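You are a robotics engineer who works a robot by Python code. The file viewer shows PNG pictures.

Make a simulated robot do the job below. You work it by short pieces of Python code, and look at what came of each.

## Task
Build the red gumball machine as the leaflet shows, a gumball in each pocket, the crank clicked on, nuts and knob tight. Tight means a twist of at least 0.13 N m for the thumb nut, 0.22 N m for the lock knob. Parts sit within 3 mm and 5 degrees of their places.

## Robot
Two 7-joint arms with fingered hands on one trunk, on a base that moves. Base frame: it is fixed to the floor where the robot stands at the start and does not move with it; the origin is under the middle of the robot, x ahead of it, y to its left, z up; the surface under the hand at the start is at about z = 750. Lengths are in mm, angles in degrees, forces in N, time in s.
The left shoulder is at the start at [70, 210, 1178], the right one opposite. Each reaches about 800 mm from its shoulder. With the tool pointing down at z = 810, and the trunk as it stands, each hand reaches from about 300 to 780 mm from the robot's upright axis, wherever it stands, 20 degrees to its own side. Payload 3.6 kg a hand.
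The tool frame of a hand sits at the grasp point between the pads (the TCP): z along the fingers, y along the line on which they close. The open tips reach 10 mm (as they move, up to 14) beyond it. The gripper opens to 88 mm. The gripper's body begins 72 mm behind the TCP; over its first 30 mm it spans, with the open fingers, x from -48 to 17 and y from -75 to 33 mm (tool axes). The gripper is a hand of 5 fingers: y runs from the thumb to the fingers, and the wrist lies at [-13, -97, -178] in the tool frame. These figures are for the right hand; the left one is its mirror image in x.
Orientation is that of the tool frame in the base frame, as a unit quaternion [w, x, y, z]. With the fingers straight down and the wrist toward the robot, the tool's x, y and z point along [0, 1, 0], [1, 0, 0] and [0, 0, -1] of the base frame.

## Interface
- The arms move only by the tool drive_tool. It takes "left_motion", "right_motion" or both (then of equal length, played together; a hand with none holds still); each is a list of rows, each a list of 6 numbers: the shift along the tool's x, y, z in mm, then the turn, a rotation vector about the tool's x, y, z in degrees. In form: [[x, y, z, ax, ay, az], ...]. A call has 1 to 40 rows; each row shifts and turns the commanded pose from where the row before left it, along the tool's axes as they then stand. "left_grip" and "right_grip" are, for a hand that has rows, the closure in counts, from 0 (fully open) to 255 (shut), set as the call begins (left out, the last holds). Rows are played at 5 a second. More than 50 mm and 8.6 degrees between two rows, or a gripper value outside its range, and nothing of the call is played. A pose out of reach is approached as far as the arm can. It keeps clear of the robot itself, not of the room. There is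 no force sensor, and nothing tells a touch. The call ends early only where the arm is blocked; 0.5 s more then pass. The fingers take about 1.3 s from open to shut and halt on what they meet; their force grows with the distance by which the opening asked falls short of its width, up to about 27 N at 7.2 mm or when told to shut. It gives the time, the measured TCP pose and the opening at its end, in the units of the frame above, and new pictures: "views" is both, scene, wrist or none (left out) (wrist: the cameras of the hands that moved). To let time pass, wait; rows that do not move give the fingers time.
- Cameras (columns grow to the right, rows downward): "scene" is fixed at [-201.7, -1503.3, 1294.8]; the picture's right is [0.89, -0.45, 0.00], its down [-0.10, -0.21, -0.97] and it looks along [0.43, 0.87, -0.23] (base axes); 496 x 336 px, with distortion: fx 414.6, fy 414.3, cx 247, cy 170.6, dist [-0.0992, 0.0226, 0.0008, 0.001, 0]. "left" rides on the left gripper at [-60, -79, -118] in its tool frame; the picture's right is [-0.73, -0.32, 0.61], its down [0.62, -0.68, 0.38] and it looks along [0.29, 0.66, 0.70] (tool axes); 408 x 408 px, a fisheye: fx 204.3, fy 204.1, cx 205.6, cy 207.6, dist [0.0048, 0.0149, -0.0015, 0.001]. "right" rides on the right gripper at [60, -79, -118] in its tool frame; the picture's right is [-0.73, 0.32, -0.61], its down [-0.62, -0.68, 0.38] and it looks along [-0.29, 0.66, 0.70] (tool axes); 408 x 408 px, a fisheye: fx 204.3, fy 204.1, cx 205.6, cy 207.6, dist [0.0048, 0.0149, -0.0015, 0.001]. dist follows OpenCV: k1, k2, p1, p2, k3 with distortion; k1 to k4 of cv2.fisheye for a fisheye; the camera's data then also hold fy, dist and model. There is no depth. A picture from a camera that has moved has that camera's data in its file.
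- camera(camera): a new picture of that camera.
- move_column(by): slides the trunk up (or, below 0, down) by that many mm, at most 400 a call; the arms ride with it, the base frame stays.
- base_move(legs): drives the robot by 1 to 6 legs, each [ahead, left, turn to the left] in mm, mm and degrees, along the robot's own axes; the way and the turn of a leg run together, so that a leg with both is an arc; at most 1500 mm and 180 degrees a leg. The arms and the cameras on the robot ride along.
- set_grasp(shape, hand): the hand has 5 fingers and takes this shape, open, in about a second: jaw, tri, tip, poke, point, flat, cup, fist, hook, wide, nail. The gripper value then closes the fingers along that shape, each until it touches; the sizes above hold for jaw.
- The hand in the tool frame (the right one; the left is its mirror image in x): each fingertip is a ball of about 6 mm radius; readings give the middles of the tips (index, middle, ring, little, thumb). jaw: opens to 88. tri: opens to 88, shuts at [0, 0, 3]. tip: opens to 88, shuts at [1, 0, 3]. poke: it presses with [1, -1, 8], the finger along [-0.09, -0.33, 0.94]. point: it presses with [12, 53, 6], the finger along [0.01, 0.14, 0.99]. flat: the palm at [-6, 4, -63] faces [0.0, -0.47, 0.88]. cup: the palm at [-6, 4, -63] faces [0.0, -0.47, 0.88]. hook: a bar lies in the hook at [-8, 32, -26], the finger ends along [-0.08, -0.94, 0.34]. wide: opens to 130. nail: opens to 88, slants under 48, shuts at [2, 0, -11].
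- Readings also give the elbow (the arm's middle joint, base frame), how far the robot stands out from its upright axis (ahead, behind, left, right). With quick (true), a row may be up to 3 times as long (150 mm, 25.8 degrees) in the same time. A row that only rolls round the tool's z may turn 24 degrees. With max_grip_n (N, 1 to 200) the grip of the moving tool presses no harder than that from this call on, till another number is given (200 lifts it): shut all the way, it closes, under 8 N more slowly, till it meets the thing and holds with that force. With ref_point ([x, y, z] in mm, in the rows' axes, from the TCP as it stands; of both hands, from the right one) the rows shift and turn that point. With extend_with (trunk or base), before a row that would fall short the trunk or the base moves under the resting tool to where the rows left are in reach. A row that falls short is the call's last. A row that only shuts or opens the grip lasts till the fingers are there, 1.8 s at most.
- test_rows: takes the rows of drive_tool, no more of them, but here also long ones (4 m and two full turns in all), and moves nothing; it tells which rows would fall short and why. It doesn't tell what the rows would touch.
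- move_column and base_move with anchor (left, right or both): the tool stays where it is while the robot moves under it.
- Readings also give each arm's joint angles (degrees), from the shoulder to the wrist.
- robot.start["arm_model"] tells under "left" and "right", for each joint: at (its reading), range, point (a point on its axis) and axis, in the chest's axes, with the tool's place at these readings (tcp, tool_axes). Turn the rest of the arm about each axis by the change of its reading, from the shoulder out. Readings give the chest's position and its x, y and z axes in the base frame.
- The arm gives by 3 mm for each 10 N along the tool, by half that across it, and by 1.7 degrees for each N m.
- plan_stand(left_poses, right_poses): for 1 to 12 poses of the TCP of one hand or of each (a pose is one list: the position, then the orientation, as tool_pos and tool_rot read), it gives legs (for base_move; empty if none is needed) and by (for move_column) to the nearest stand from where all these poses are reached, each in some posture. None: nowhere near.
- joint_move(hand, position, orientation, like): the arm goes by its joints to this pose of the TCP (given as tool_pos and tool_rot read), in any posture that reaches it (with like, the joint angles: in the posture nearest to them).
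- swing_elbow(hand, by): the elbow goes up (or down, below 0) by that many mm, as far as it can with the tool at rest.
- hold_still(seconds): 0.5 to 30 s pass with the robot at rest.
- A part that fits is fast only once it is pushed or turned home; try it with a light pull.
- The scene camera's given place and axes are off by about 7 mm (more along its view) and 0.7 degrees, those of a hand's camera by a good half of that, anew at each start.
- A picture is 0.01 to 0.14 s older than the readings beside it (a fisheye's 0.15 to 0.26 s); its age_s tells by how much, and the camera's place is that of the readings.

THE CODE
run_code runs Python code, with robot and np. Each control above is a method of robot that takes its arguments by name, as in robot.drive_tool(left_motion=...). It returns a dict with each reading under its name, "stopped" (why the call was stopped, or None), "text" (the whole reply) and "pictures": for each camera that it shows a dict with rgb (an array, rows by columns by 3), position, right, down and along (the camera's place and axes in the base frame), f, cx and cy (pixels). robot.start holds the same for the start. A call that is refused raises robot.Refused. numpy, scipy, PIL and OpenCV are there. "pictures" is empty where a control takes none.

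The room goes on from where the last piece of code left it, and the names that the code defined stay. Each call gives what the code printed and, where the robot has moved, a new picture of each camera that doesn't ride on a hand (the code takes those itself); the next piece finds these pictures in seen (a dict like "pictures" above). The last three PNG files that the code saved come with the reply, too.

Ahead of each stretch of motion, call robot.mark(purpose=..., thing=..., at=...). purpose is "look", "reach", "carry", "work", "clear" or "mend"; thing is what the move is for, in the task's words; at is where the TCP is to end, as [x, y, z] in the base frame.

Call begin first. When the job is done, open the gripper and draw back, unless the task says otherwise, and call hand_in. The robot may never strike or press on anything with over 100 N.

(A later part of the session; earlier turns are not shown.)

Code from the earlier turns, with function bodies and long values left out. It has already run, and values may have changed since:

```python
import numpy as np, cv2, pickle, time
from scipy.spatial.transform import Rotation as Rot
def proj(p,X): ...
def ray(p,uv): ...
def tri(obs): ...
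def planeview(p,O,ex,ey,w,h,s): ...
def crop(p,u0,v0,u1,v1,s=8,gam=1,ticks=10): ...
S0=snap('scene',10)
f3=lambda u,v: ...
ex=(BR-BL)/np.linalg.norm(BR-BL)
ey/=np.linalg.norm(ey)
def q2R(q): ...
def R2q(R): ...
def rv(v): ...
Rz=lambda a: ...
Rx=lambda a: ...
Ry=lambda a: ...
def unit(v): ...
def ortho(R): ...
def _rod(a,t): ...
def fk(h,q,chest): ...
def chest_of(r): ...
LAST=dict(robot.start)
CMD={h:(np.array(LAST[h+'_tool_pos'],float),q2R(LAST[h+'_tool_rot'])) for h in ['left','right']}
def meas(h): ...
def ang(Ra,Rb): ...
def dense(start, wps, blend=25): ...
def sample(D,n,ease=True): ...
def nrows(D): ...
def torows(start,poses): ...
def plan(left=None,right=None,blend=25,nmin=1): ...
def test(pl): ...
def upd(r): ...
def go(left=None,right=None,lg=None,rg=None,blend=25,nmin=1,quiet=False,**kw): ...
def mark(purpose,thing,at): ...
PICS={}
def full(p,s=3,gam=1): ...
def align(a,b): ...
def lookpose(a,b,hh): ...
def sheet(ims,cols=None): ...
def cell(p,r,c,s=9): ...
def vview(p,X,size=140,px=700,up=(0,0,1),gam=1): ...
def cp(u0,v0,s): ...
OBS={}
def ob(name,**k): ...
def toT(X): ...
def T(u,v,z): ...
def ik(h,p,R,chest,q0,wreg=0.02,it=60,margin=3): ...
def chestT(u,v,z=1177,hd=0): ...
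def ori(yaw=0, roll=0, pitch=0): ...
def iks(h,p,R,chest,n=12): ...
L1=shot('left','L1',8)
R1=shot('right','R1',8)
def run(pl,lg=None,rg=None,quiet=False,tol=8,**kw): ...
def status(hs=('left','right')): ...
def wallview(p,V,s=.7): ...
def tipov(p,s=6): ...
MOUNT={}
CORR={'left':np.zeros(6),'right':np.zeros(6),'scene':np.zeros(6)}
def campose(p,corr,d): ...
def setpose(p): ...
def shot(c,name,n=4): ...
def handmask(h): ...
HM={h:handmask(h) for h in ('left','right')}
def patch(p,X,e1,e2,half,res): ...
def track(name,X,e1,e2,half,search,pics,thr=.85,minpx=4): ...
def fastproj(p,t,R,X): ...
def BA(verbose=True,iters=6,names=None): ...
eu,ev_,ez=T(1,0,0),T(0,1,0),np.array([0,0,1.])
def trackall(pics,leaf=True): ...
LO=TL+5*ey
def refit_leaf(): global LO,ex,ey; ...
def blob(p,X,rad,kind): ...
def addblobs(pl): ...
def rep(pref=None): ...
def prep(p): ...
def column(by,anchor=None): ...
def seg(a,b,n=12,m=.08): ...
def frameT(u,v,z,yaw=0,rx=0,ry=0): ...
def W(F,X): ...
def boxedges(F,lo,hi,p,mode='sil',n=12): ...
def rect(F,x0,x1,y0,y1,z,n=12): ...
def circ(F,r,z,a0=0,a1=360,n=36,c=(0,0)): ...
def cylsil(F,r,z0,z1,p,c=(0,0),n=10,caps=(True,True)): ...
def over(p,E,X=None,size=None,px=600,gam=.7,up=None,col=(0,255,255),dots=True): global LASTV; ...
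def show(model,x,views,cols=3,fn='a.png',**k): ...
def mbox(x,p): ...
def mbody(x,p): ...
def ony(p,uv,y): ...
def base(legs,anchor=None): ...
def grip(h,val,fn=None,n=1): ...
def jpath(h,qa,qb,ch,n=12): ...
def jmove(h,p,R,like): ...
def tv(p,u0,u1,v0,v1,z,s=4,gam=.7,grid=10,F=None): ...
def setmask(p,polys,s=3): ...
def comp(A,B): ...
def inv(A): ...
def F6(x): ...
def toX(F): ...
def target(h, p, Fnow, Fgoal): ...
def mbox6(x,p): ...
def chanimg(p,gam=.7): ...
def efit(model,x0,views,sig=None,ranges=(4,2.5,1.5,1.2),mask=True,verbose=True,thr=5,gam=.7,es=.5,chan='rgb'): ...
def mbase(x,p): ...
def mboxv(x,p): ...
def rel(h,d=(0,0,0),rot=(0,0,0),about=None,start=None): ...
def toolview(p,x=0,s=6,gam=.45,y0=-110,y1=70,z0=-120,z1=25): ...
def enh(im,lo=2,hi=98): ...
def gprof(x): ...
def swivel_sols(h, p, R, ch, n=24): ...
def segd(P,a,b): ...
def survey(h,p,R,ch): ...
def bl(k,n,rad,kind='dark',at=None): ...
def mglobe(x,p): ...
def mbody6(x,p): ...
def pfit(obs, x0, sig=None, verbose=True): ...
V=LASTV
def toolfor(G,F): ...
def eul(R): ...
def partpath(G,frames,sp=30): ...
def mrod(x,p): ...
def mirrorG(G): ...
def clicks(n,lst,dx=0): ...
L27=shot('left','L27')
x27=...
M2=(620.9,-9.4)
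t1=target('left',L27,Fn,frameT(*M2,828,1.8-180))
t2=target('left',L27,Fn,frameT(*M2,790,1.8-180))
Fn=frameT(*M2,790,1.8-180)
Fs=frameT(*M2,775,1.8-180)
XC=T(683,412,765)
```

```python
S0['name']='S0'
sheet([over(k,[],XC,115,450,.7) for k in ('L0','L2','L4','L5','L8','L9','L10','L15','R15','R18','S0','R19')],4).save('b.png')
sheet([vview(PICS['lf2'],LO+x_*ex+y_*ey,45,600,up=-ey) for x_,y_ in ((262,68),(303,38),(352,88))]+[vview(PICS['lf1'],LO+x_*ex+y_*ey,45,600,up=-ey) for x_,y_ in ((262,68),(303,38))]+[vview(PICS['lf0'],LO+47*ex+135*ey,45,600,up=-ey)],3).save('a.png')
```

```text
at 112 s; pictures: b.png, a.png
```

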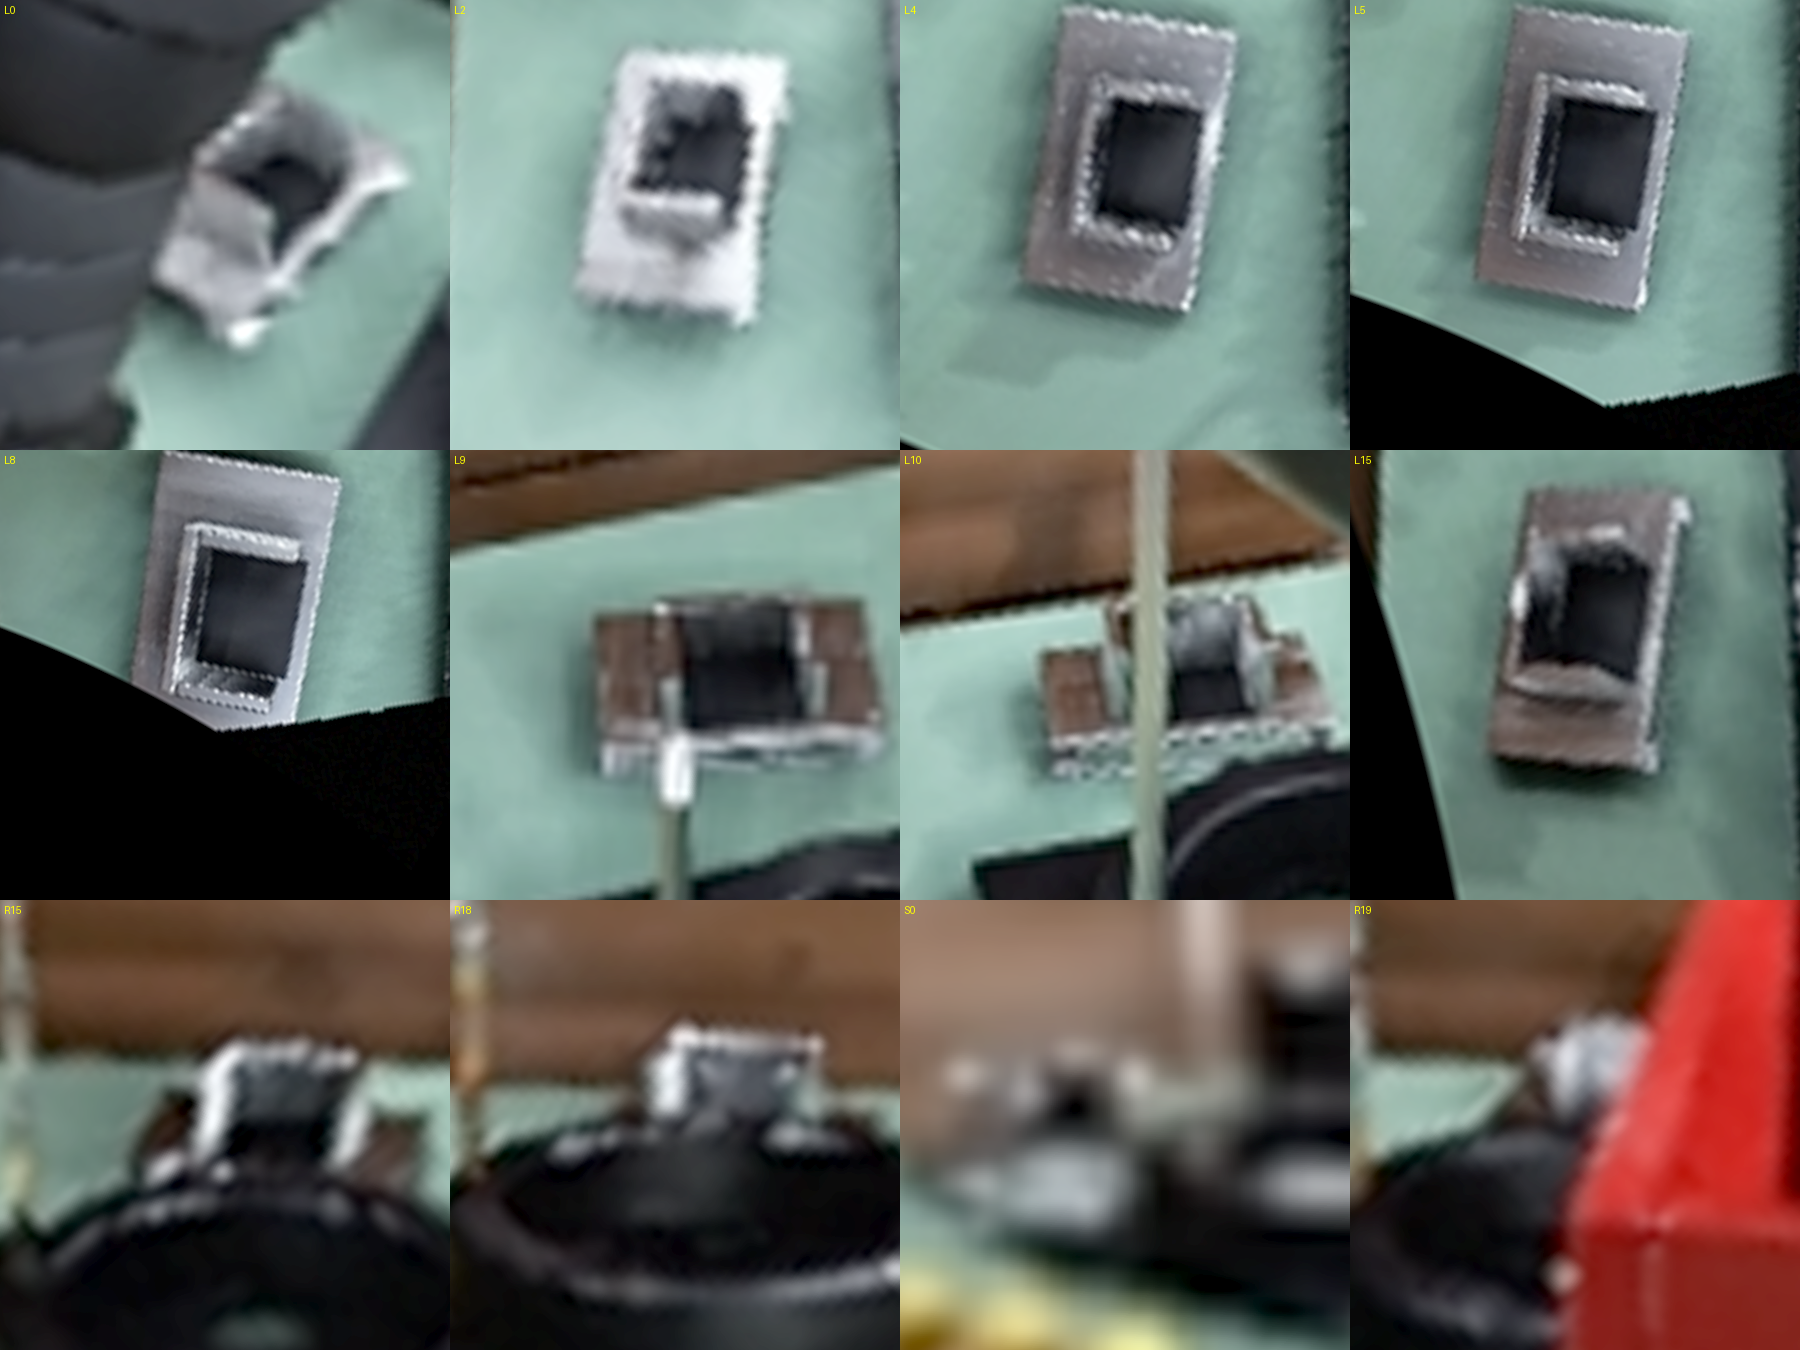

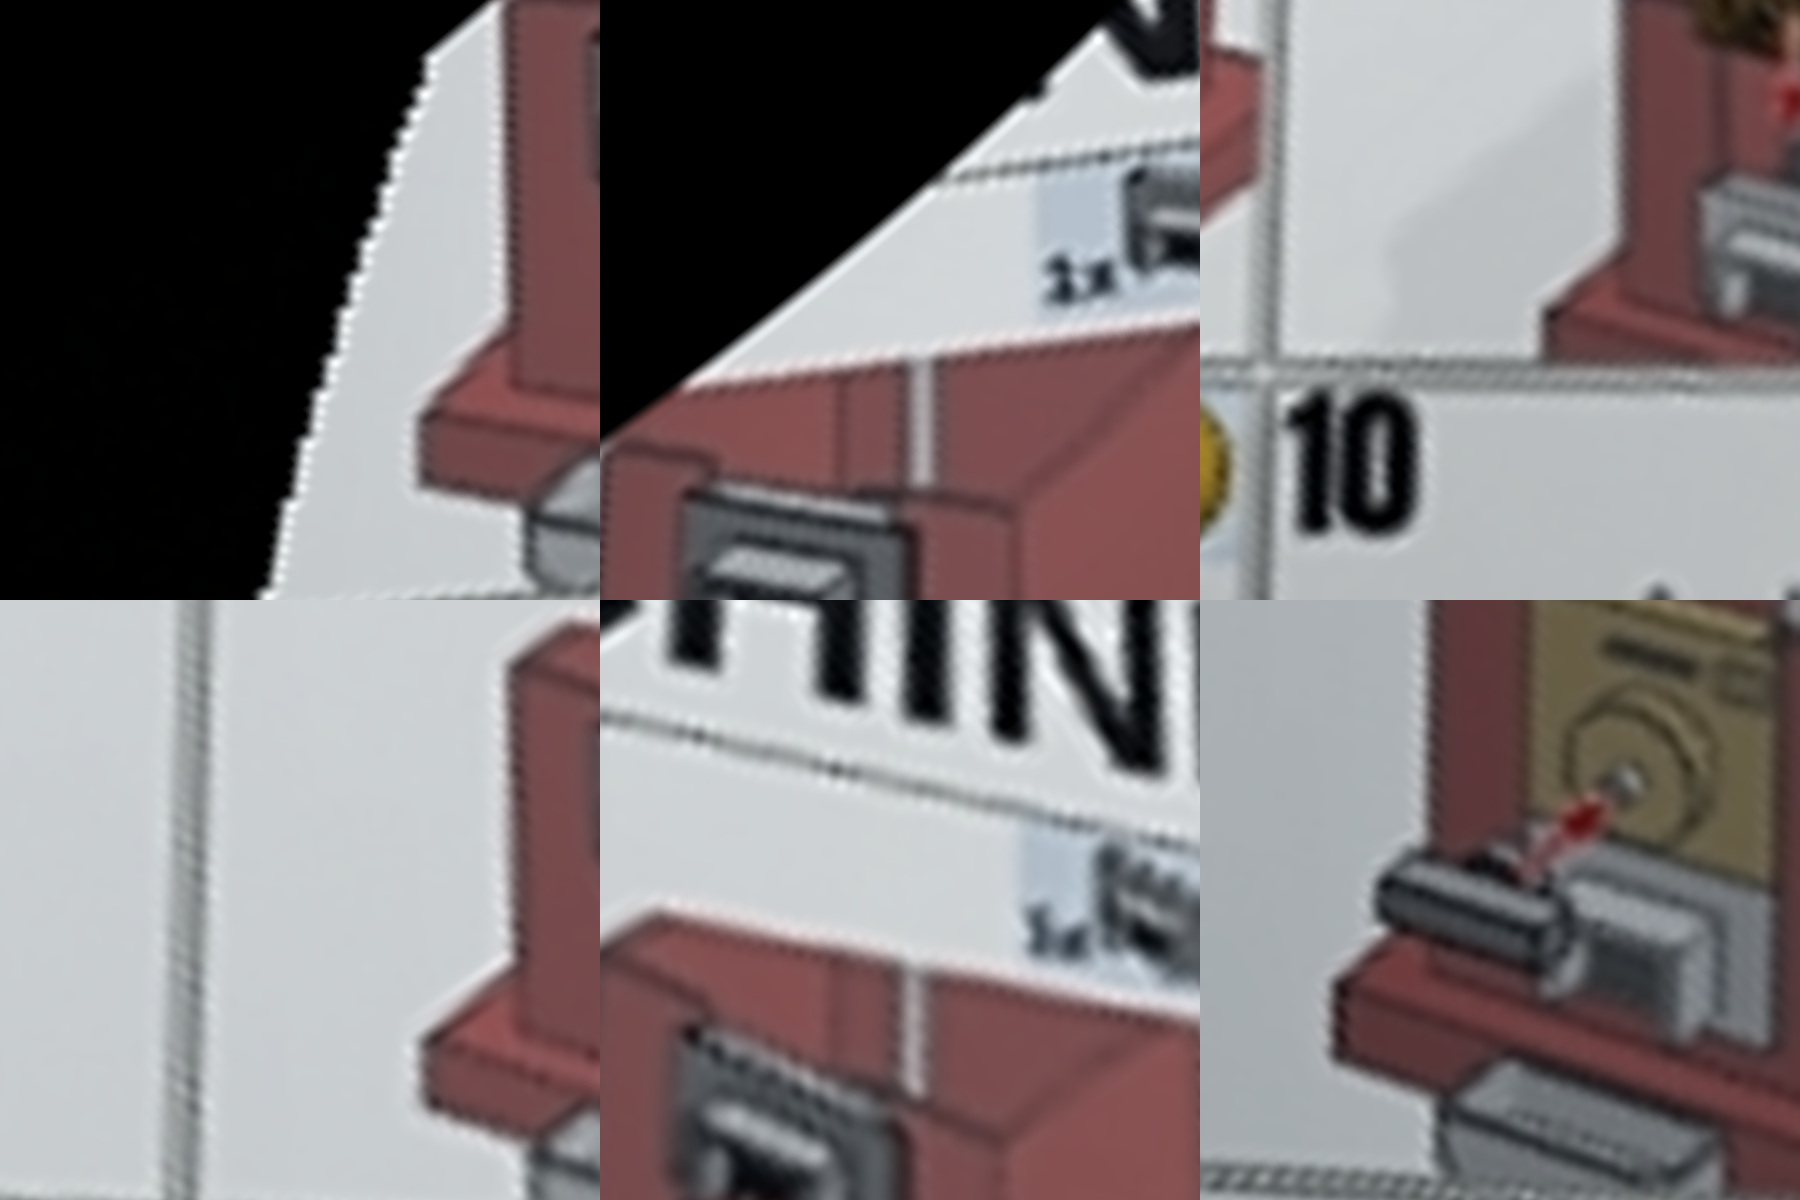

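```python
def tri_(**k):
    X,e=tri([(PICS[n],V[n](*q)) for n,q in k.items()]); print(toT(X),e); return X
c1=tri_(L5=(167,7),L4=(164,6),L9=(413,150),L10=(403,187))
c2=tri_(L5=(340,32),L4=(338,33),L9=(432,272),L10=(432,270))
c3=tri_(L5=(293,311),L4=(290,311),L9=(152,283),L10=(150,287))
c4=tri_(L5=(125,279),L4=(122,278),L9=(143,165),L10=(137,203))
h1=tri_(L5=(190,73),L10=(347,143),R18=(372,138)); h4=tri_(L5=(165,238),L10=(203,150),R18=(222,128))
h2=tri_(L5=(295,90),L10=(368,195)); h3=tri_(L5=(267,255),L10=(218,205))
print([np.linalg.norm(a-b) for a,b in ((c1,c2),(c2,c3),(c3,c4),(c4,c1),(h1,h4),(h1,h2))])
ob('bd_FR',R30=V['R30'](483,408),L30=V['L30'](765,150)); ob('bd_FL',R30=V['R30'](77,238),L30=V['L30'](700,467)); ob('bd_FLb',R30=V['R30'](143,630),L30=V['L30'](610,828)); ob('bd_sl',R30=V['R30'](178,275),L30=V['L30'](720,352))
for k in ('bd_FR','bd_FL','bd_FLb','bd_sl'): print(k,[ (toT(a),b) for a,b in [tri([(PICS[n],uv) for n,uv in OBS[k].items()])]])
```

```text
[739.   428.71 757.71] [0.32, 0.05, 0.28, 0.19]
[730.59 384.54 761.37] [1.12, 0.89, 1.01, 1.11]
[660.33 395.99 763.15] [1.5, 0.52, 1.68, 1.34]
[667.45 440.56 758.31] [0.38, 0.51, 0.49, 0.49]
[719.2  416.88 784.38] [1.38, 2.03, 0.99]
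[681.11 422.58 784.99] [0.98, 1.69, 0.86]
[715.64 393.52 778.95] [1.2, 0.65]
[677.59 399.42 779.27] [0.08, 0.05]
[np.float64(45.1168113402606), np.float64(71.21408649938367), np.float64(45.391248665370256), np.float64(72.52420037604496), np.float64(38.522803603922696), np.float64(24.247869785871654)]
bd_FR [(array([556.78, -77.48, 901.75]), [1.2, 1.07])]
bd_FL [(array([552.39,  53.15, 901.45]), [1.14, 2.16])]
bd_FLb [(array([552.97,  52.39, 777.82]), [0.42, 0.64])]
bd_sl [(array([555.09,  17.46, 900.72]), [0.32, 0.48])]
at 112 s; pictures: none, as the robot has not moved
```

```python
def hand_spheres(h,gap=30,shape='jaw'):
    g=gap/2+6; S=[]
    for i,x in enumerate((5,-9,-23,-36)):
        dz=-12 if i==3 else 0
        if (shape=='tri' and i>=2) or (shape in('tip','nail') and i>=1): S+=[(x,-5,-48,8),(x,12,-32,9),(x,28,-38,9),(x,33,-57,11)]
        else: S+=[(x,g,2+dz,7),(x,g*.85+12,-9+dz,8),(x,g*.45+28,-26+dz*.5,9),(x,33,-57,11)]
    for x in (5,-15,-33): S+=[(x,15,-72,14),(x,-10,-85,15),(x,-35,-100,16)]
    S+=[(3,-22-g*.1,-58,21),(0,-g,2,7),(0,-g*.85-6,-12,9),(0,-g*.55-17,-32,11),(-13,-57,-125,42),(-13,-77,-151,45),(-13,-97,-178,61),(62,-85,-125,20),(40,-85,-140,12)]
    S=np.array(S,float)
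    if h=='left': S[:,0]*=-1
    return S
def sd_box(P,F,lo,hi):
    Q=(P-F[0])@F[1]; c=(np.array(lo)+np.array(hi))/2; d=np.abs(Q-c)-(np.array(hi)-np.array(lo))/2
    return np.linalg.norm(np.maximum(d,0),axis=1)+np.minimum(d.max(1),0)
def sd_cyl(P,u,v,r,z0,z1):
    Q=toT(P); d=np.stack([np.hypot(Q[:,0]-u,Q[:,1]-v)-r,np.abs(Q[:,2]-(z0+z1)/2)-(z1-z0)/2],1)
    return np.linalg.norm(np.maximum(d,0),axis=1)+np.minimum(d.max(1),0)
FL=(LO,np.stack([ex,ey,np.cross(ex,ey)],1)); FT=frameT(0,0,0); FM=frameT(621,-9.3,0,1.8)
OB={'table':lambda P:sd_box(P,FT,[305,-565,715],[905,470,751]),'wall':lambda P:532-toT(P)[:,1],
 'leaf':lambda P:sd_box(P,FL,[-2,-2,0],[415,300,6]),'strut':lambda P:np.minimum(sd_box(P,FT,[520,-215,751],[670,-180,930]),sd_box(P,FT,[480,-500,751],[640,-440,930]))+np.maximum(0,-((P-LO)@FL[1][:,2])),
 'rod':lambda P:sd_cyl(P,621,-8.5,4,780,1112),'base':lambda P:np.minimum(sd_box(P,FM,[-84,-84,751],[84,84,778]),sd_box(P,FM,[-118,-36,751],[-84,36,773])),
 'body':lambda P:sd_box(P,FM,[-66,-66,778],[66,66,901]),
 'deck':lambda P:np.minimum(sd_cyl(P,700,287,60,751,783),sd_box(P,FT,[631,217,751],[769,356,762])),'ties':lambda P:np.minimum(sd_cyl(P,749.3,287.7,3,760,922),sd_cyl(P,650.7,286.3,3,760,922)),
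 'spacer':lambda P:sd_cyl(P,871.7,362.7,7.5,751,846),'globe':lambda P:np.minimum(np.linalg.norm(P-T(809,-259.5,810),axis=1)-84,sd_cyl(P,809,-259.5,63,751,885)),
 'lid':lambda P:sd_cyl(P,422.5,348,70,751,792),'ring':lambda P:sd_cyl(P,440,165,71,751,762),'wheel':lambda P:sd_cyl(P,421,-40,44,751,772),'balls':lambda P:sd_box(P,FT,[538,178,751],[580,345,781]),
 'knob':lambda P:sd_cyl(P,380,-157,17,751,775),'crank':lambda P:sd_cyl(P,405,-312,26,751,785),'mech':lambda P:sd_cyl(P,392,-482,48,751,790),'white':lambda P:sd_cyl(P,798,113,60,751,771),
 'nut1':lambda P:sd_cyl(P,602.4,133.2,9,751,765),'wood':lambda P:sd_box(P,FT,[330,-1800,750],[900,-585,800]),'leaf2':lambda P:sd_box(P,FT,[600,-1300,800],[900,-700,1120])}
def clear(h,pose,gap=30,shape='jaw',skip=(),elbow=None,extra=None,top=3):
    S=hand_spheres(h,gap,shape); P=S[:,:3]@pose[1].T+pose[0]; r=S[:,3]
    if elbow is not None:
        w=P[-3]; A=seg(w,elbow,8,0)[1:]; P=np.vstack([P,A]); r=np.r_[r,[50]*6,68]
    d={k:float((f(P)-r).min()) for k,f in OB.items() if k not in skip}
    if extra is not None: d['other']=float((np.linalg.norm(P[:,None]-extra[None,:,:3],axis=2)-r[:,None]-extra[None,:,3]).min())
    return sorted([(round(v),k) for k,v in d.items()])[:top]
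def wsph(h,pose,gap=30,shape='jaw'):
    S=hand_spheres(h,gap,shape); return np.c_[S[:,:3]@pose[1].T+pose[0],S[:,3]]
def pathclear(h,poses,**k):
    best={}
    for i,ps in enumerate(poses):
        for v,n in clear(h,ps,top=6,**k):
            if n not in best or v<best[n][0]: best[n]=(v,i)
    return sorted([(v,n) for n,v in best.items()])[:5]
def camof(h,pose): 
    m=MOUNT[h]; c=CORR[h]; return pose[0]+pose[1]@(m[0]+c[:3]),pose[1]@m[1]@rv(c[3:])
def fakepic(h,pose):
    t,R=camof(h,pose); q=dict(L1 if h=='left' else R1); q['position']=t; q['right'],q['down'],q['along']=R.T; return q
def wristof(h,pose): return pose[0]+pose[1]@np.array([12.6 if h=='left' else -12.6,-96.9,-177.8])
def quickik(h,pose,ch):
    # rough margins: distance, and bend of the wrist for elbows from up to out
    S=ch[0]+ch[1]@np.array([68,210 if h=='left' else -210,0]); Wp=wristof(h,pose); d=np.linalg.norm(Wp-S)
    if d>595 or d<240: return d,None,None
    a=(Wp-S)/d; up=unit(ez-a*a[2]); side=np.cross(up,a)*(1 if h=='left' else -1); t=(d*d+308.3**2-293**2)/(2*d); r=np.sqrt(max(308.3**2-t*t,1))
    E=[S+a*t+r*(np.cos(np.radians(ph))*up+np.sin(np.radians(ph))*side) for ph in (60,90,120)]; hx=pose[1]@np.array([0,.604,.797])
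    return d,[np.degrees(np.arccos(unit(Wp-e)@hx)) for e in E],E
from scipy.ndimage import distance_transform_edt
FREE={h:distance_transform_edt(HM[h]==0) for h in HM}
def findview(h,X,campos,pts,chs,others=(),n=4000,gap=10,near=None,jit=25,skip=(),minclear=18,seed=0):
    rs=np.random.default_rng(seed); out=[]; m=MOUNT[h]
    for i in range(n):
        c=np.asarray(campos)+rs.normal(size=3)*jit*.5; uv=rs.uniform(30,378,2)
        if FREE[h][int(uv[1]),int(uv[0])]<25: continue
        dc=ray(fakepic(h,(np.zeros(3),np.eye(3))),uv); d=unit(X-c); R=rv(d*rs.uniform(0,360))@align(dc,d); pose=(c-R@m[0],R)
        ks=[quickik(h,pose,ch) for ch in chs]
        if any(k[1] is None or not(262<k[0]<575) or min(k[1][:2])>68 for k in ks): continue
        q=proj(fakepic(h,pose),pts)
        if q.min()<5 or q.max()>402 or FREE[h][q[:,1].astype(int),q[:,0].astype(int)].min()<4: continue
        cl=min(clear(h,pose,gap,elbow=k[2][j],extra=np.vstack(others) if len(others) else None,skip=skip)[0] for k in ks for j in (0,1))
        if cl[0]<minclear: continue
        ref=near or CMD[h]; out.append((ang(ref[1],R)+.1*np.linalg.norm(ref[0]-pose[0])+.5*np.linalg.norm(c-campos)-.5*min(cl[0],35),pose,cl,toT(c),uv,ks))
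    out.sort(key=lambda o:o[0])
    for o in out[:4]: print('%.0f'%o[0],'tcp',np.round(toT(o[1][0])),'eul',np.round(eul(o[1][1])),o[2],'cam',np.round(o[3]),'px',np.round(o[4]),[(round(k[0]),np.round(k[1])) for k in o[5]])
    return [o[1] for o in out]
# chute frame: x front, z up, origin mid-groove at plate centre
Zc=T(np.sin(np.radians(9.4)),np.cos(np.radians(9.4)),0); Fch=(T(699.4,412.4,756),np.stack([ez,np.cross(Zc,ez),Zc],1))
pick=(W(Fch,[19,0,-2]),ori(-9.4,-5,0)); Gch=comp(inv(pick),Fch)
UW,VS=556.8,-11.4
for z in (930,850,826):
    t=toolfor(Gch,frameT(UW,VS,z,181.8)); print(z,toT(t[0]),clear('left',t,38,'tri'),quickik('left',t,chestT(136,-93,1150))[:2])
print(clear('left',pick,55,'tri'),quickik('left',pick,chestT(136,-93,1100))[:2])
tins=toolfor(Gch,frameT(UW,VS,930,181.8))
pts=np.array([T(557,v,z) for v in (-50,30) for z in (790,955)])
vs=findview('right',T(557,-11,905),T(520,-170,1010),pts,[chestT(136,-93,1100),chestT(136,-93,1200)],[wsph('left',tins,38,'tri')],n=12000)
```

```text
930 [537.81 -12.   928.  ] [(20, 'body'), (74, 'rod'), (78, 'leaf')] (np.float64(251.01401983097327), [np.float64(77.25530576735947), np.float64(54.596582824653105), np.float64(32.25066234880273)])
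850 [537.81 -12.   848.  ] [(7, 'body'), (26, 'table'), (27, 'ring')] (np.float64(316.9231816555329), [np.float64(78.22414147804359), np.float64(54.493091881618476), np.float64(29.412139918889455)])
826 [537.81 -12.   824.  ] [(2, 'table'), (7, 'body'), (13, 'ring')] (np.float64(337.88456985537886), [np.float64(78.25747429186427), np.float64(54.68983762638106), np.float64(29.7300295957196)])
[(14, 'table'), (17, 'wall'), (38, 'deck')] (np.float64(546.7839646573651), [np.float64(34.70849624664185), np.float64(44.95406370309587), np.float64(57.60196244985856)])
code70:55: RuntimeWarning: invalid value encountered in arccos
  return d,[np.degrees(np.arccos(unit(Wp-e)@hx)) for e in E],E
83 tcp [ 450. -141.  882.] eul [-34.  28.  67.] (25, 'leaf') cam [ 513. -188. 1016.] px [96. 93.] [(315, array([32., 54., 80.])), (355, array([25., 47., 72.]))]
85 tcp [ 444. -116.  884.] eul [-45.  23.  68.] (38, 'leaf') cam [ 506. -165. 1017.] px [ 85. 104.] [(293, array([26., 51., 78.])), (334, array([18., 43., 69.]))]
86 tcp [ 442. -116.  888.] eul [-43.  30.  73.] (37, 'leaf') cam [ 505. -178. 1015.] px [109.  98.] [(302, array([24., 46., 73.])), (346, array([17., 40., 65.]))]
87 tcp [ 435. -105.  902.] eul [-41.  27.  79.] (33, 'leaf') cam [ 516. -166. 1019.] px [128.  81.] [(319, array([32., 50., 75.])), (360, array([26., 45., 69.]))]
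at 112 s; pictures: none, as the robot has not moved
```

```python
def simulate(h,poses,ch,q0):
    q=np.array(q0,float); out=[]
    for p,R in poses:
        q,e,pts=ik(h,p,R,ch,q,margin=1); out.append(np.r_[q,e,toT(pts[3])])
    return np.array(out)
Rview=vs[1]
up1=(T(600,130,1005),ori(-75,2,-10)); up2=(T(629,405,1010),pick[1])
pl=plan(left=[up1,up2],right=[Rview]); test(pl)
print(pathclear('left',pl['left'],gap=55),pathclear('right',pl['right'],gap=30))
print(np.round(simulate('left',pl['left'][::3]+[up2],chest_of(LAST),LAST['left_joint angles'])))
ch2=chestT(136,-93,1200)
for nm,ps,c_ in (('pick',pick,chestT(136,-93,1100)),('ins',tins,ch2)):
    print(nm); survey('left',*ps,c_)
```

```text
14 rows: every row is in reach
left fingertips at the last pose, as now bent (base frame): [[477.0, 588.0, 1007.0], [474.0, 602.0, 1007.0], [472.0, 617.0, 1008.0], [471.0, 629.0, 1018.0], [439.0, 587.0, 1008.0]]
right fingertips at the last pose, as now bent (base frame): [[471.0, 49.0, 860.0], [466.0, 37.0, 855.0], [462.0, 24.0, 850.0], [466.0, 8.0, 847.0], [441.0, 34.0, 909.0]]
[((22, 13), 'wall'), ((27, 0), 'rod'), ((32, 0), 'body'), ((79, 9), 'ties'), ((141, 0), 'base')] [((24, 1), 'leaf'), ((42, 5), 'strut'), ((83, 13), 'knob'), ((85, 13), 'body'), ((89, 13), 'table')]
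[[  97.   43. -127.   77.  -13.   52.   74.    0.  375.  305. 1217.]
 [ 115.   54. -135.   90.  -22.   43.   99.    0.  320.  351. 1268.]
 [ 120.   63. -139.   88.  -32.   40.  117.    0.  281.  378. 1264.]
 [ 123.   68. -140.   82.  -43.   40.  136.    0.  258.  391. 1257.]
 [ 122.   68. -141.   72.  -50.   41.  153.    0.  257.  392. 1254.]
 [ 122.   68. -141.   69.  -51.   41.  155.    0.  259.  391. 1254.]]
pick
dist 548 wrist [608. 454. 951.]
  ph 60 [  89.   65. -123.   60.  139.  -31.  -40.] elbow [ 356.  383. 1083.] margin 24 j3 leaf 557 rod 448
  ph 75 [ 72.  67. -94.  60. 119. -37. -31.] elbow [ 342.  387. 1054.] margin 44 j6 leaf 558 rod 451
  ph 90 [ 54.  66. -65.  60. 103. -44. -27.] elbow [ 333.  385. 1024.] margin 37 j6 leaf 555 rod 451
  ph 105 [ 41.  61. -40.  60.  89. -51. -26.] elbow [329. 376. 993.] margin 30 j6 leaf 547 rod 448
  ph 120 [ 34.  55. -21.  60.  77. -59. -27.] elbow [330. 361. 964.] margin 22 j6 leaf 532 rod 442
  ph 135 [ 32.  48.  -6.  60.  65. -66. -30.] elbow [338. 342. 939.] margin 15 j6 leaf 508 rod 431
  ph 150 [ 32.  41.   7.  60.  54. -73. -34.] elbow [350. 319. 920.] margin 8 j6 leaf 478 rod 415
  ph 165 [ 34.  34.  19.  60.  42. -78. -39.] elbow [367. 294. 908.] margin 3 j6 leaf 446 rod 391
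ins
dist 292 wrist [359.  79. 956.]
  ph 60 [  81.   38. -146.  133.  -57.  -81.   36.] elbow [ 449.  292. 1137.] margin 0 j6 leaf 288 rod 275
  ph 75 [  68.   48. -131.  133.  -60.  -69.   29.] elbow [ 403.  329. 1102.] margin 11 j4 leaf 288 rod 275
  ph 90 [  50.   55. -109.  133.  -62.  -57.   21.] elbow [ 350.  351. 1065.] margin 11 j4 leaf 288 rod 275
  ph 105 [ 26.  56. -83. 133. -62. -44.  12.] elbow [ 292.  355. 1028.] margin 11 j4 leaf 288 rod 275
  ph 120 [  4.  52. -59. 133. -58. -32.   1.] elbow [234. 342. 994.] margin 11 j4 leaf 288 rod 275
  ph 135 [-11.  43. -41. 133. -46. -21. -18.] elbow [181. 312. 964.] margin 11 j4 leaf 288 rod 275
  ph 150 [-21.  32. -28. 133. -10. -14. -61.] elbow [134. 267. 941.] margin 11 j4 leaf 288 rod 275
  ph 165 [ -27.   20.  -19.  133.   36.  -17. -114.] elbow [ 98. 210. 927.] margin 11 j4 leaf 288 rod 275
  ph 180 [ -30.    7.  -11.  133.   55.  -27. -140.] elbow [ 75. 146. 922.] margin 11 j4 leaf 288 rod 275
at 112 s; pictures: scene
```

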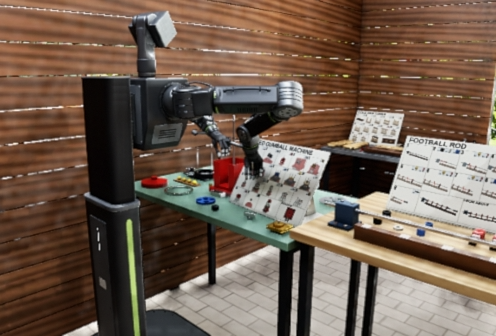

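```python
def jposes(h,qa,qb,ch,n=16):
    out=[]
    for t in np.linspace(0,1,n):
        p,R,pts,_=fk(h,np.array(qa)*(1-t)+np.array(qb)*t,ch); out.append(((p,R),pts[3]))
    return out
def jclear(h,qa,qb,ch,**k):
    J=jposes(h,qa,qb,ch); best={}
    for i,(ps,e) in enumerate(J):
        for v,n in clear(h,ps,elbow=e,top=8,**k):
            if n not in best or v<best[n][0]: best[n]=(v,i)
    print(np.round([toT(j[0][0]) for j in J[::2]]).T); return sorted([(v,n) for n,v in best.items()])[:5]
ch=chest_of(LAST)
st=(T(585,150,1015),ori(-85,2,-12)); qa=simulate('left',[st],ch,LAST['left_joint angles'])[-1,:7]; print(qa)
for en in ((T(620,360,1030),ori(-15,-3,0)),(T(600,300,1040),ori(-25,0,0))):
    qb,e,_=ik('left',*en,ch,[85,70,-110,85,120,-40,-30]); print(qb,e); print(jclear('left',qa,qb,ch,gap=30))
```

```text
[ 114.35   56.04 -132.71   85.49  -20.31   55.68   89.24]
[ 104.36   74.74 -107.78   80.57  105.13  -50.88  -12.96] 0.07138190293717087
[[ 585.  647.  702.  738.  748.  731.  694.  646.]
 [ 150.  143.  174.  232.  297.  349.  374.  370.]
 [1015. 1060. 1100. 1121. 1116. 1091. 1058. 1035.]]
[((61, 15), 'wall'), ((109, 1), 'rod'), ((116, 15), 'ties'), ((130, 0), 'body'), ((221, 0), 'balls')]
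[ 107.11   76.57 -107.91   93.62  100.46  -51.9   -10.96] 0.16883284159851147
[[ 585.  640.  689.  722.  731.  717.  681.  629.]
 [ 150.  135.  155.  200.  252.  294.  314.  309.]
 [1015. 1060. 1100. 1122. 1120. 1098. 1068. 1045.]]
[((58, 15), 'wall'), ((106, 1), 'rod'), ((112, 15), 'ties'), ((130, 0), 'body'), ((221, 0), 'balls')]
at 112 s; pictures: none, as the robot has not moved
```

```python
mark('reach','chute',pick[0])
pl=plan(left=[st],right=[Rview]); run(pl,rg=225)
en=(T(626,392,1020),ori(-9.4,-3,0)); ch=chest_of(LAST)
qb,e,_=ik('left',*en,ch,[90,72,-100,75,105,-48,-15]); print(qb,e); c_=jclear('left',LAST['left_joint angles'],qb,ch,gap=30); print(c_)
if c_[0][0][0]>20:
    jmove('left',*en,qb)
    upd(robot.set_grasp(shape='tri',hand='left'))
R31=shot('right','R31'); full(R31,3,.7).save('a.png')
```

```text
left T [ 583.38  148.05 1016.3 ] errT [-1.62 -1.95  1.3 ] rerr [-0.02  0.22 -0.29] gap 25.2 
   q [109.4, 58.7, -123.4, 86.7, -27.7, 57.2, 94.9] elbowT [ 308.45  364.76 1243.3 ]
right T [ 444.65 -116.09  883.1 ] errT [ 1.05  0.07 -0.54] rerr [-0.29 -0.12  0.09] gap 9.4 
   q [80.2, 43.8, -111.2, 109.6, 104.1, -37.3, 88.4] elbowT [ 363.66 -496.68 1150.1 ]
t 115.2 chestT [  66.22  -94.31 1200.2 ] stopped None
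[ 95.73  74.73 -98.18  75.33 102.06 -51.77 -11.54] 0.04656053318817494
[[ 583.  646.  704.  743.  754.  738.  701.  652.]
 [ 146.  139.  173.  238.  312.  372.  403.  402.]
 [1017. 1064. 1107. 1129. 1123. 1093. 1056. 1027.]]
[((41, 15), 'wall'), ((106, 1), 'rod'), ((128, 15), 'ties'), ((130, 0), 'body'), ((223, 0), 'balls')]
left T [ 626.51  392.37 1020.5 ] errT [0.51 0.37 0.5 ] rerr [-0.14 -0.19 -0.03] gap 24.7 
   q [92.0, 75.2, -92.8, 76.1, 100.2, -52.9, -10.8] elbowT [ 241.11  403.77 1200.7 ]
t 118.0 chestT [  66.02  -93.08 1198.7 ] stopped None
at 119 s; pictures: scene, a.png
```

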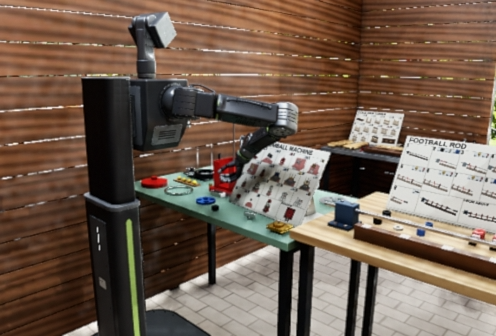

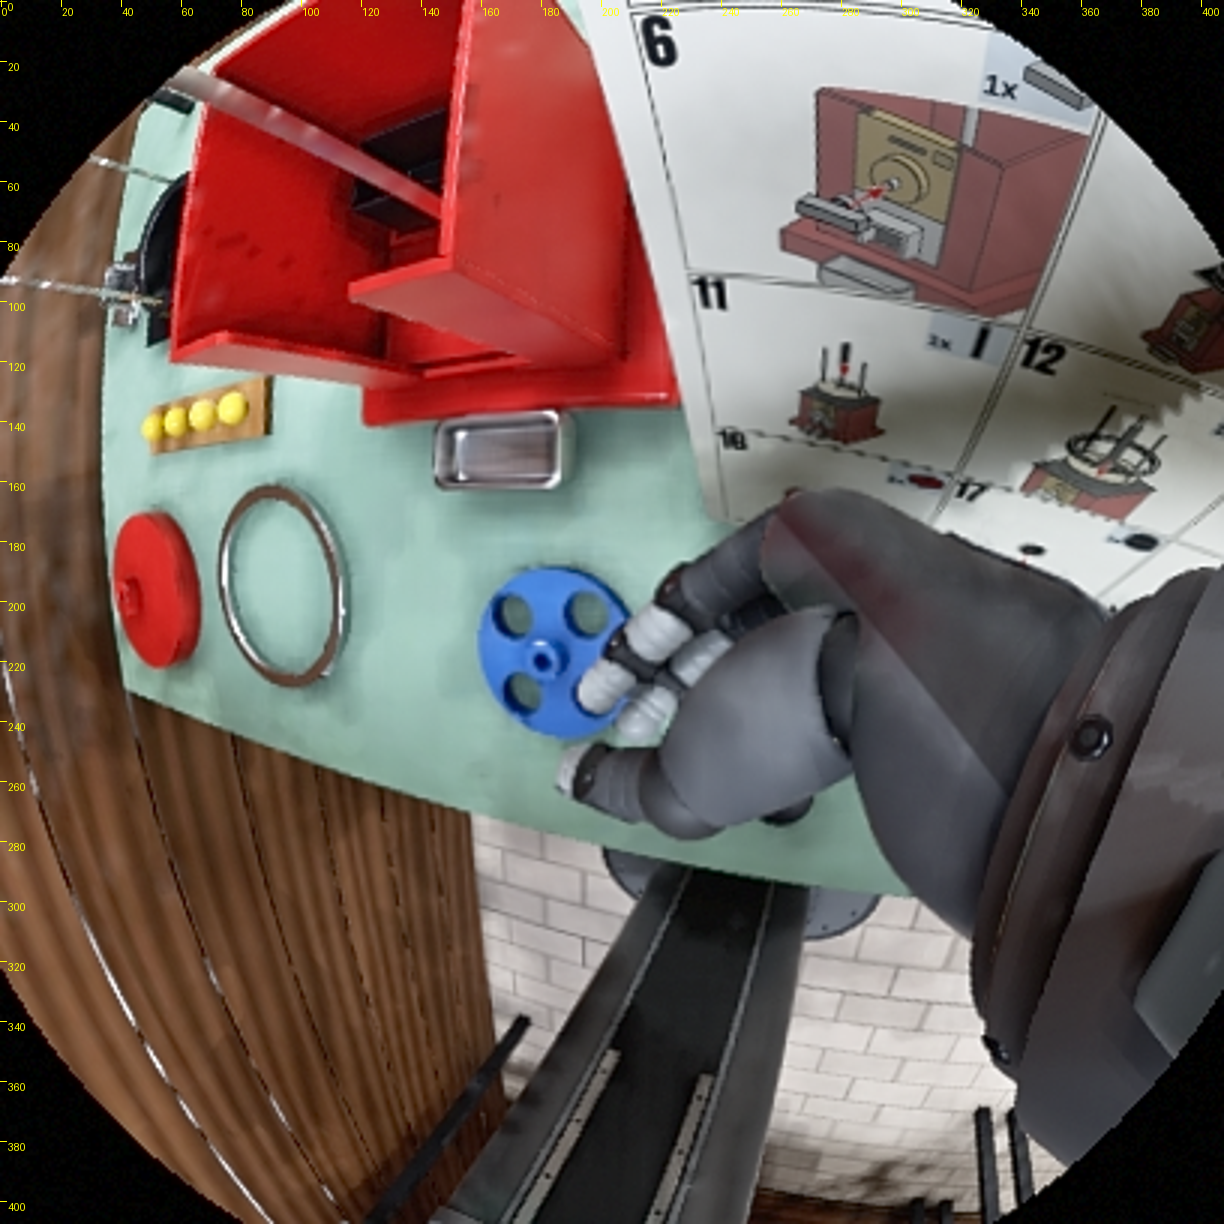

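```python
base([[72,0,0]],'right'); column(-100,'right')
pl=plan(left=[(pick[0]+[0,0,55],pick[1],22)]); print(pathclear('left',pl['left'],gap=58,shape='tri')); run(pl,lg=92); print(LAST['stands out'])
L32=shot('left','L32')
def mchute(F,p):
    E=[W(F,seg(a,b,10)) for a,b in (((5.5,-36,-22.5),(5.5,36,-22.5)),((5.5,-36,22.5),(5.5,36,22.5)),((5.5,-36,-22.5),(5.5,-36,22.5)),((5.5,36,-22.5),(5.5,36,22.5)))]
    E+=[W(F,seg(a,b,8)) for a,b in (((25,-19,9),(25,19,9)),((25,-19,-15),(25,-19,9)),((25,19,-15),(25,19,9)))]
    return E
sheet([over('L32',mchute(Fch,L32),size=130,px=900),toolview(L32,-3,5)]).save('a.png')
```

```text
left T [ 695.84  392.54 1020.8 ] errT [0. 0. 0.] rerr [0. 0. 0.] gap 81.1 
   q [92.0, 75.3, -92.9, 76.3, 100.1, -52.8, -10.7] elbowT [ 310.84  406.56 1200.8 ]
right T [ 442.13 -115.72  883.7 ] errT [0. 0. 0.] rerr [0. 0. 0.] gap 9.4 
   q [81.3, 48.1, -117.4, 124.6, 85.5, -32.0, 106.9] elbowT [ 423.14 -517.75 1155.  ]
t 123.2 chestT [ 136.35  -93.69 1198.9 ] stopped None
[628.0, 267.0, 577.0, 492.0] [158.5, -45.9, 19.3]
left T [698.39 393.12 920.  ] errT [0. 0. 0.] rerr [0. 0. 0.] gap 81.1 
   q [90.1, 75.2, -90.8, 76.1, 99.6, -53.0, -10.8] elbowT [ 310.35  403.97 1101.1 ]
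right T [ 444.27 -116.59  885.5 ] errT [0. 0. 0.] rerr [0. 0. 0.] gap 9.5 
   q [92.9, 52.7, -110.3, 133.4, 97.1, -41.3, 109.8] elbowT [ 413.39 -530.31 1102.8 ]
t 125.3 chestT [ 137.72  -94.91 1102.9 ] stopped None
[((17, 5), 'wall'), ((66, 5), 'deck'), ((69, 5), 'table'), ((82, 5), 'ties'), ((113, 5), 'balls')]
left T [697.66 410.25 830.4 ] errT [-1.41 -0.18  0.4 ] rerr [ 0.14  0.07 -0.27] gap 56.5 
   q [76.9, 71.9, -90.2, 67.1, 109.7, -42.7, -22.7] elbowT [ 322.71  398.75 1072.2 ]
t 127.7 chestT [ 137.72  -94.91 1103.  ] stopped None
[625.0, 267.0, 597.0, 506.0]
at 128 s; pictures: scene, a.png
```

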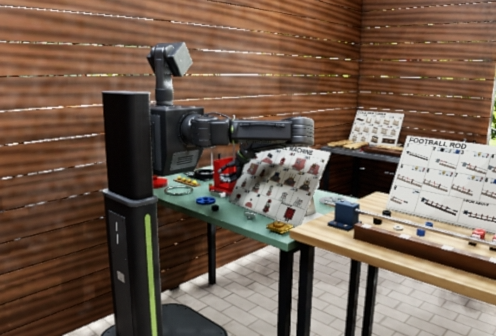

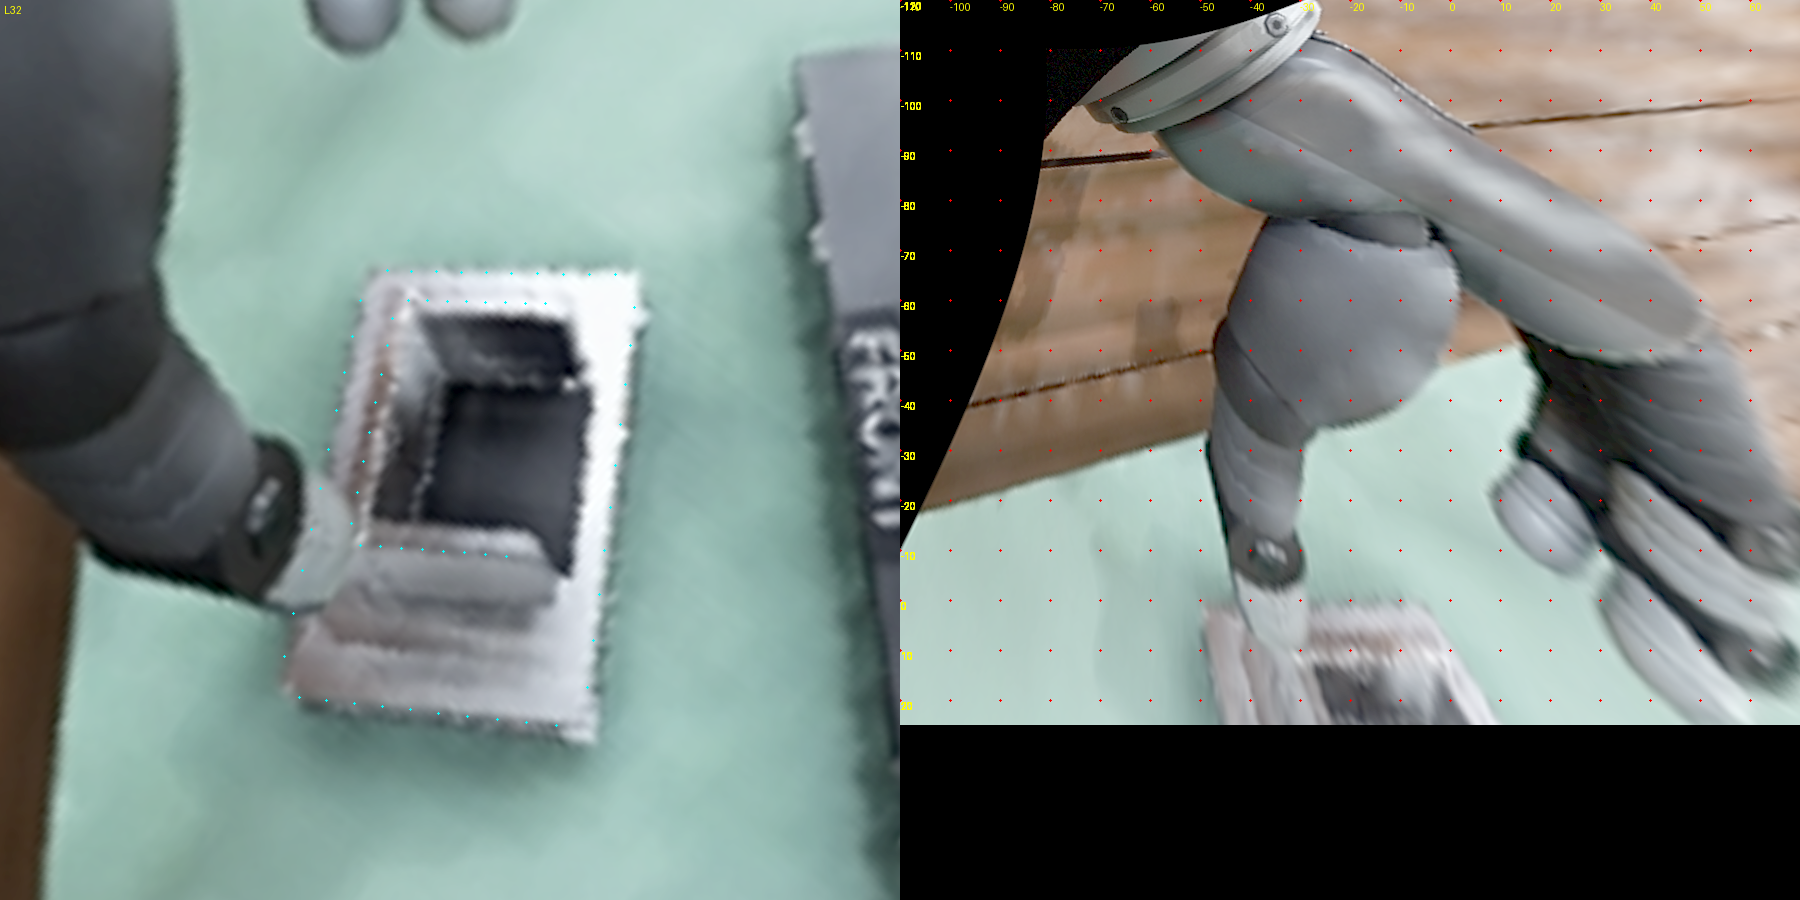

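```python
go(left=[(pick[0]+T(0,-0.7,0),pick[1],14)])
grip('left',255,200,2)
L33=shot('left','L33')
mark('carry','chute',tins[0])
column(95,'right')
L34=shot('left','L34'); print(LAST['left_fingertips'])
Gch=comp(inv(L33['toolb']),Fch)
sheet([over('L33',mchute(Fch,L33),size=120,px=850),over('L34',mchute(comp(L34['toolb'],Gch),L34),size=120,px=850)]).save('a.png')
```

```text
left T [696.73 407.92 776.3 ] errT [-2.34 -1.8   1.3 ] rerr [ 0.14  0.07 -0.27] gap 56.5 
   q [73.2, 68.5, -95.1, 62.3, 117.7, -35.8, -29.7] elbowT [ 338.34  388.65 1055.  ]
t 129.1 chestT [ 136.79  -93.95 1098.3 ] stopped None
left gap 29.8 [[-7.0, 23.6, 3.8], [8.0, 23.0, 2.8], [21.0, -5.8, -50.3], [31.5, -7.3, -55.2], [0.5, -23.9, 1.8]] T [696.7  408.15 776.6 ] t 130.8 None
left T [698.01 408.53 868.6 ] errT [0. 0. 0.] rerr [0. 0. 0.] gap 28.3 
   q [73.4, 68.6, -95.3, 62.6, 117.6, -35.7, -29.6] elbowT [ 339.   389.9 1151.7]
right T [ 442.81 -116.81  883.6 ] errT [0. 0. 0.] rerr [0. 0. 0.] gap 9.5 
   q [82.0, 48.4, -117.2, 125.3, 86.1, -32.5, 106.9] elbowT [ 424.04 -517.32 1148.8 ]
t 133.0 chestT [ 138.24  -93.72 1192.3 ] stopped None
[[-7.0, 23.6, 3.8], [7.1, 23.9, 3.3], [21.4, -4.7, -54.5], [31.0, -3.4, -58.9], [0.5, -23.9, 1.8]]
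at 133 s; pictures: scene, a.png
```

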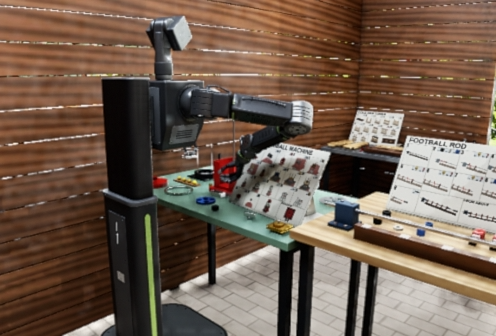

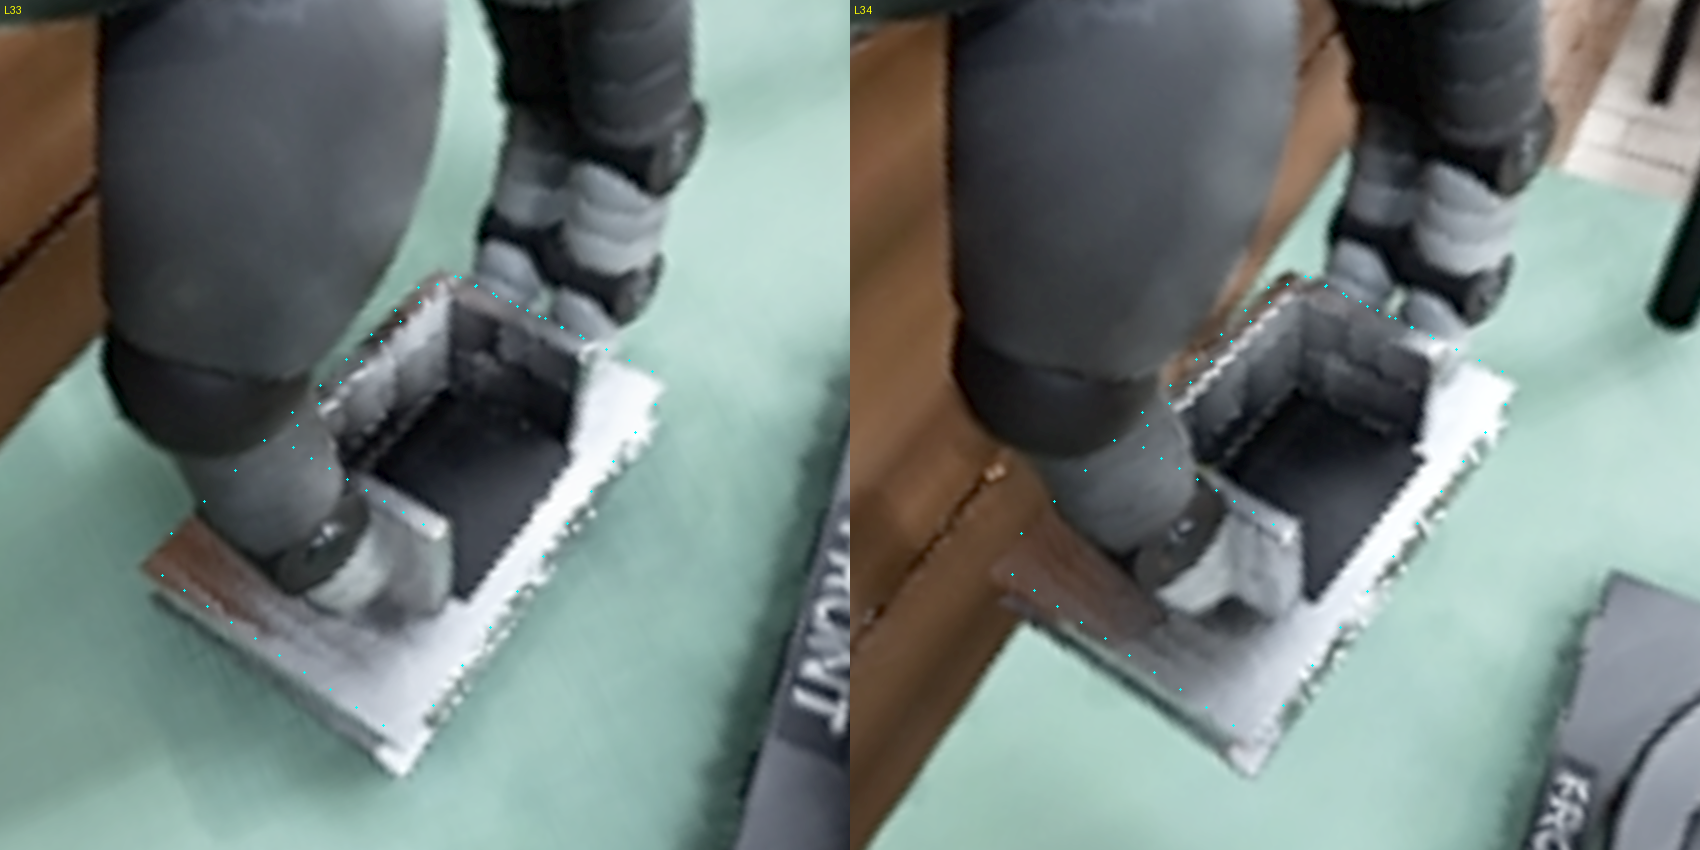

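```python
def interp(A,B,t): return A[0]*(1-t)+B[0]*t,A[1]@Rot.from_rotvec(t*Rot.from_matrix(A[1].T@B[1]).as_rotvec()).as_matrix()
tins=toolfor(Gch,frameT(UW,VS,936,181.8))
A=CMD['left']
wp=[(T(590,385,935),interp(A,tins,.15)[1]),(T(555,230,960),interp(A,tins,.6)[1]),(T(535,70,958),interp(A,tins,.95)[1]),(tins[0]+[0,0,12],tins[1],25),tins+(8,)]
pl=plan(left=wp); test(pl); print(pathclear('left',pl['left'],gap=38,shape='tri',extra=wsph('right',CMD['right'],10)))
print(np.round(simulate('left',pl['left'][::3],chest_of(LAST),LAST['left_joint angles'])))
```

```text
21 rows: every row is in reach
left fingertips at the last pose, as now bent (base frame): [[522.0, 149.0, 927.0], [523.0, 150.0, 941.0], [461.0, 154.0, 960.0], [458.0, 153.0, 970.0], [504.0, 193.0, 934.0]]
[((23, 20), 'body'), ((25, 0), 'wall'), ((55, 5), 'ties'), ((69, 17), 'rod'), ((74, 20), 'other')]
[[  75.   74.  -97.   71.  114.  -33.  -27.    0.  313.  402. 1160.]
 [  79.   98.  -98.  107.   89.  -24.  -17.    0.  190.  423. 1191.]
 [  88.  104. -111.  125.   36.  -16.   13.    0.  161.  419. 1184.]
 [ 109.  108. -138.  136.   -7.  -18.   28.    0.  140.  413. 1147.]
 [  97.   91. -144.  142.  -56.  -38.   53.    0.  220.  422. 1170.]
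 [  85.   67. -143.  142.  -65.  -60.   39.    0.  341.  390. 1156.]
 [  76.   49. -136.  138.  -57.  -71.   28.    0.  413.  331. 1118.]]
at 133 s; pictures: scene
```

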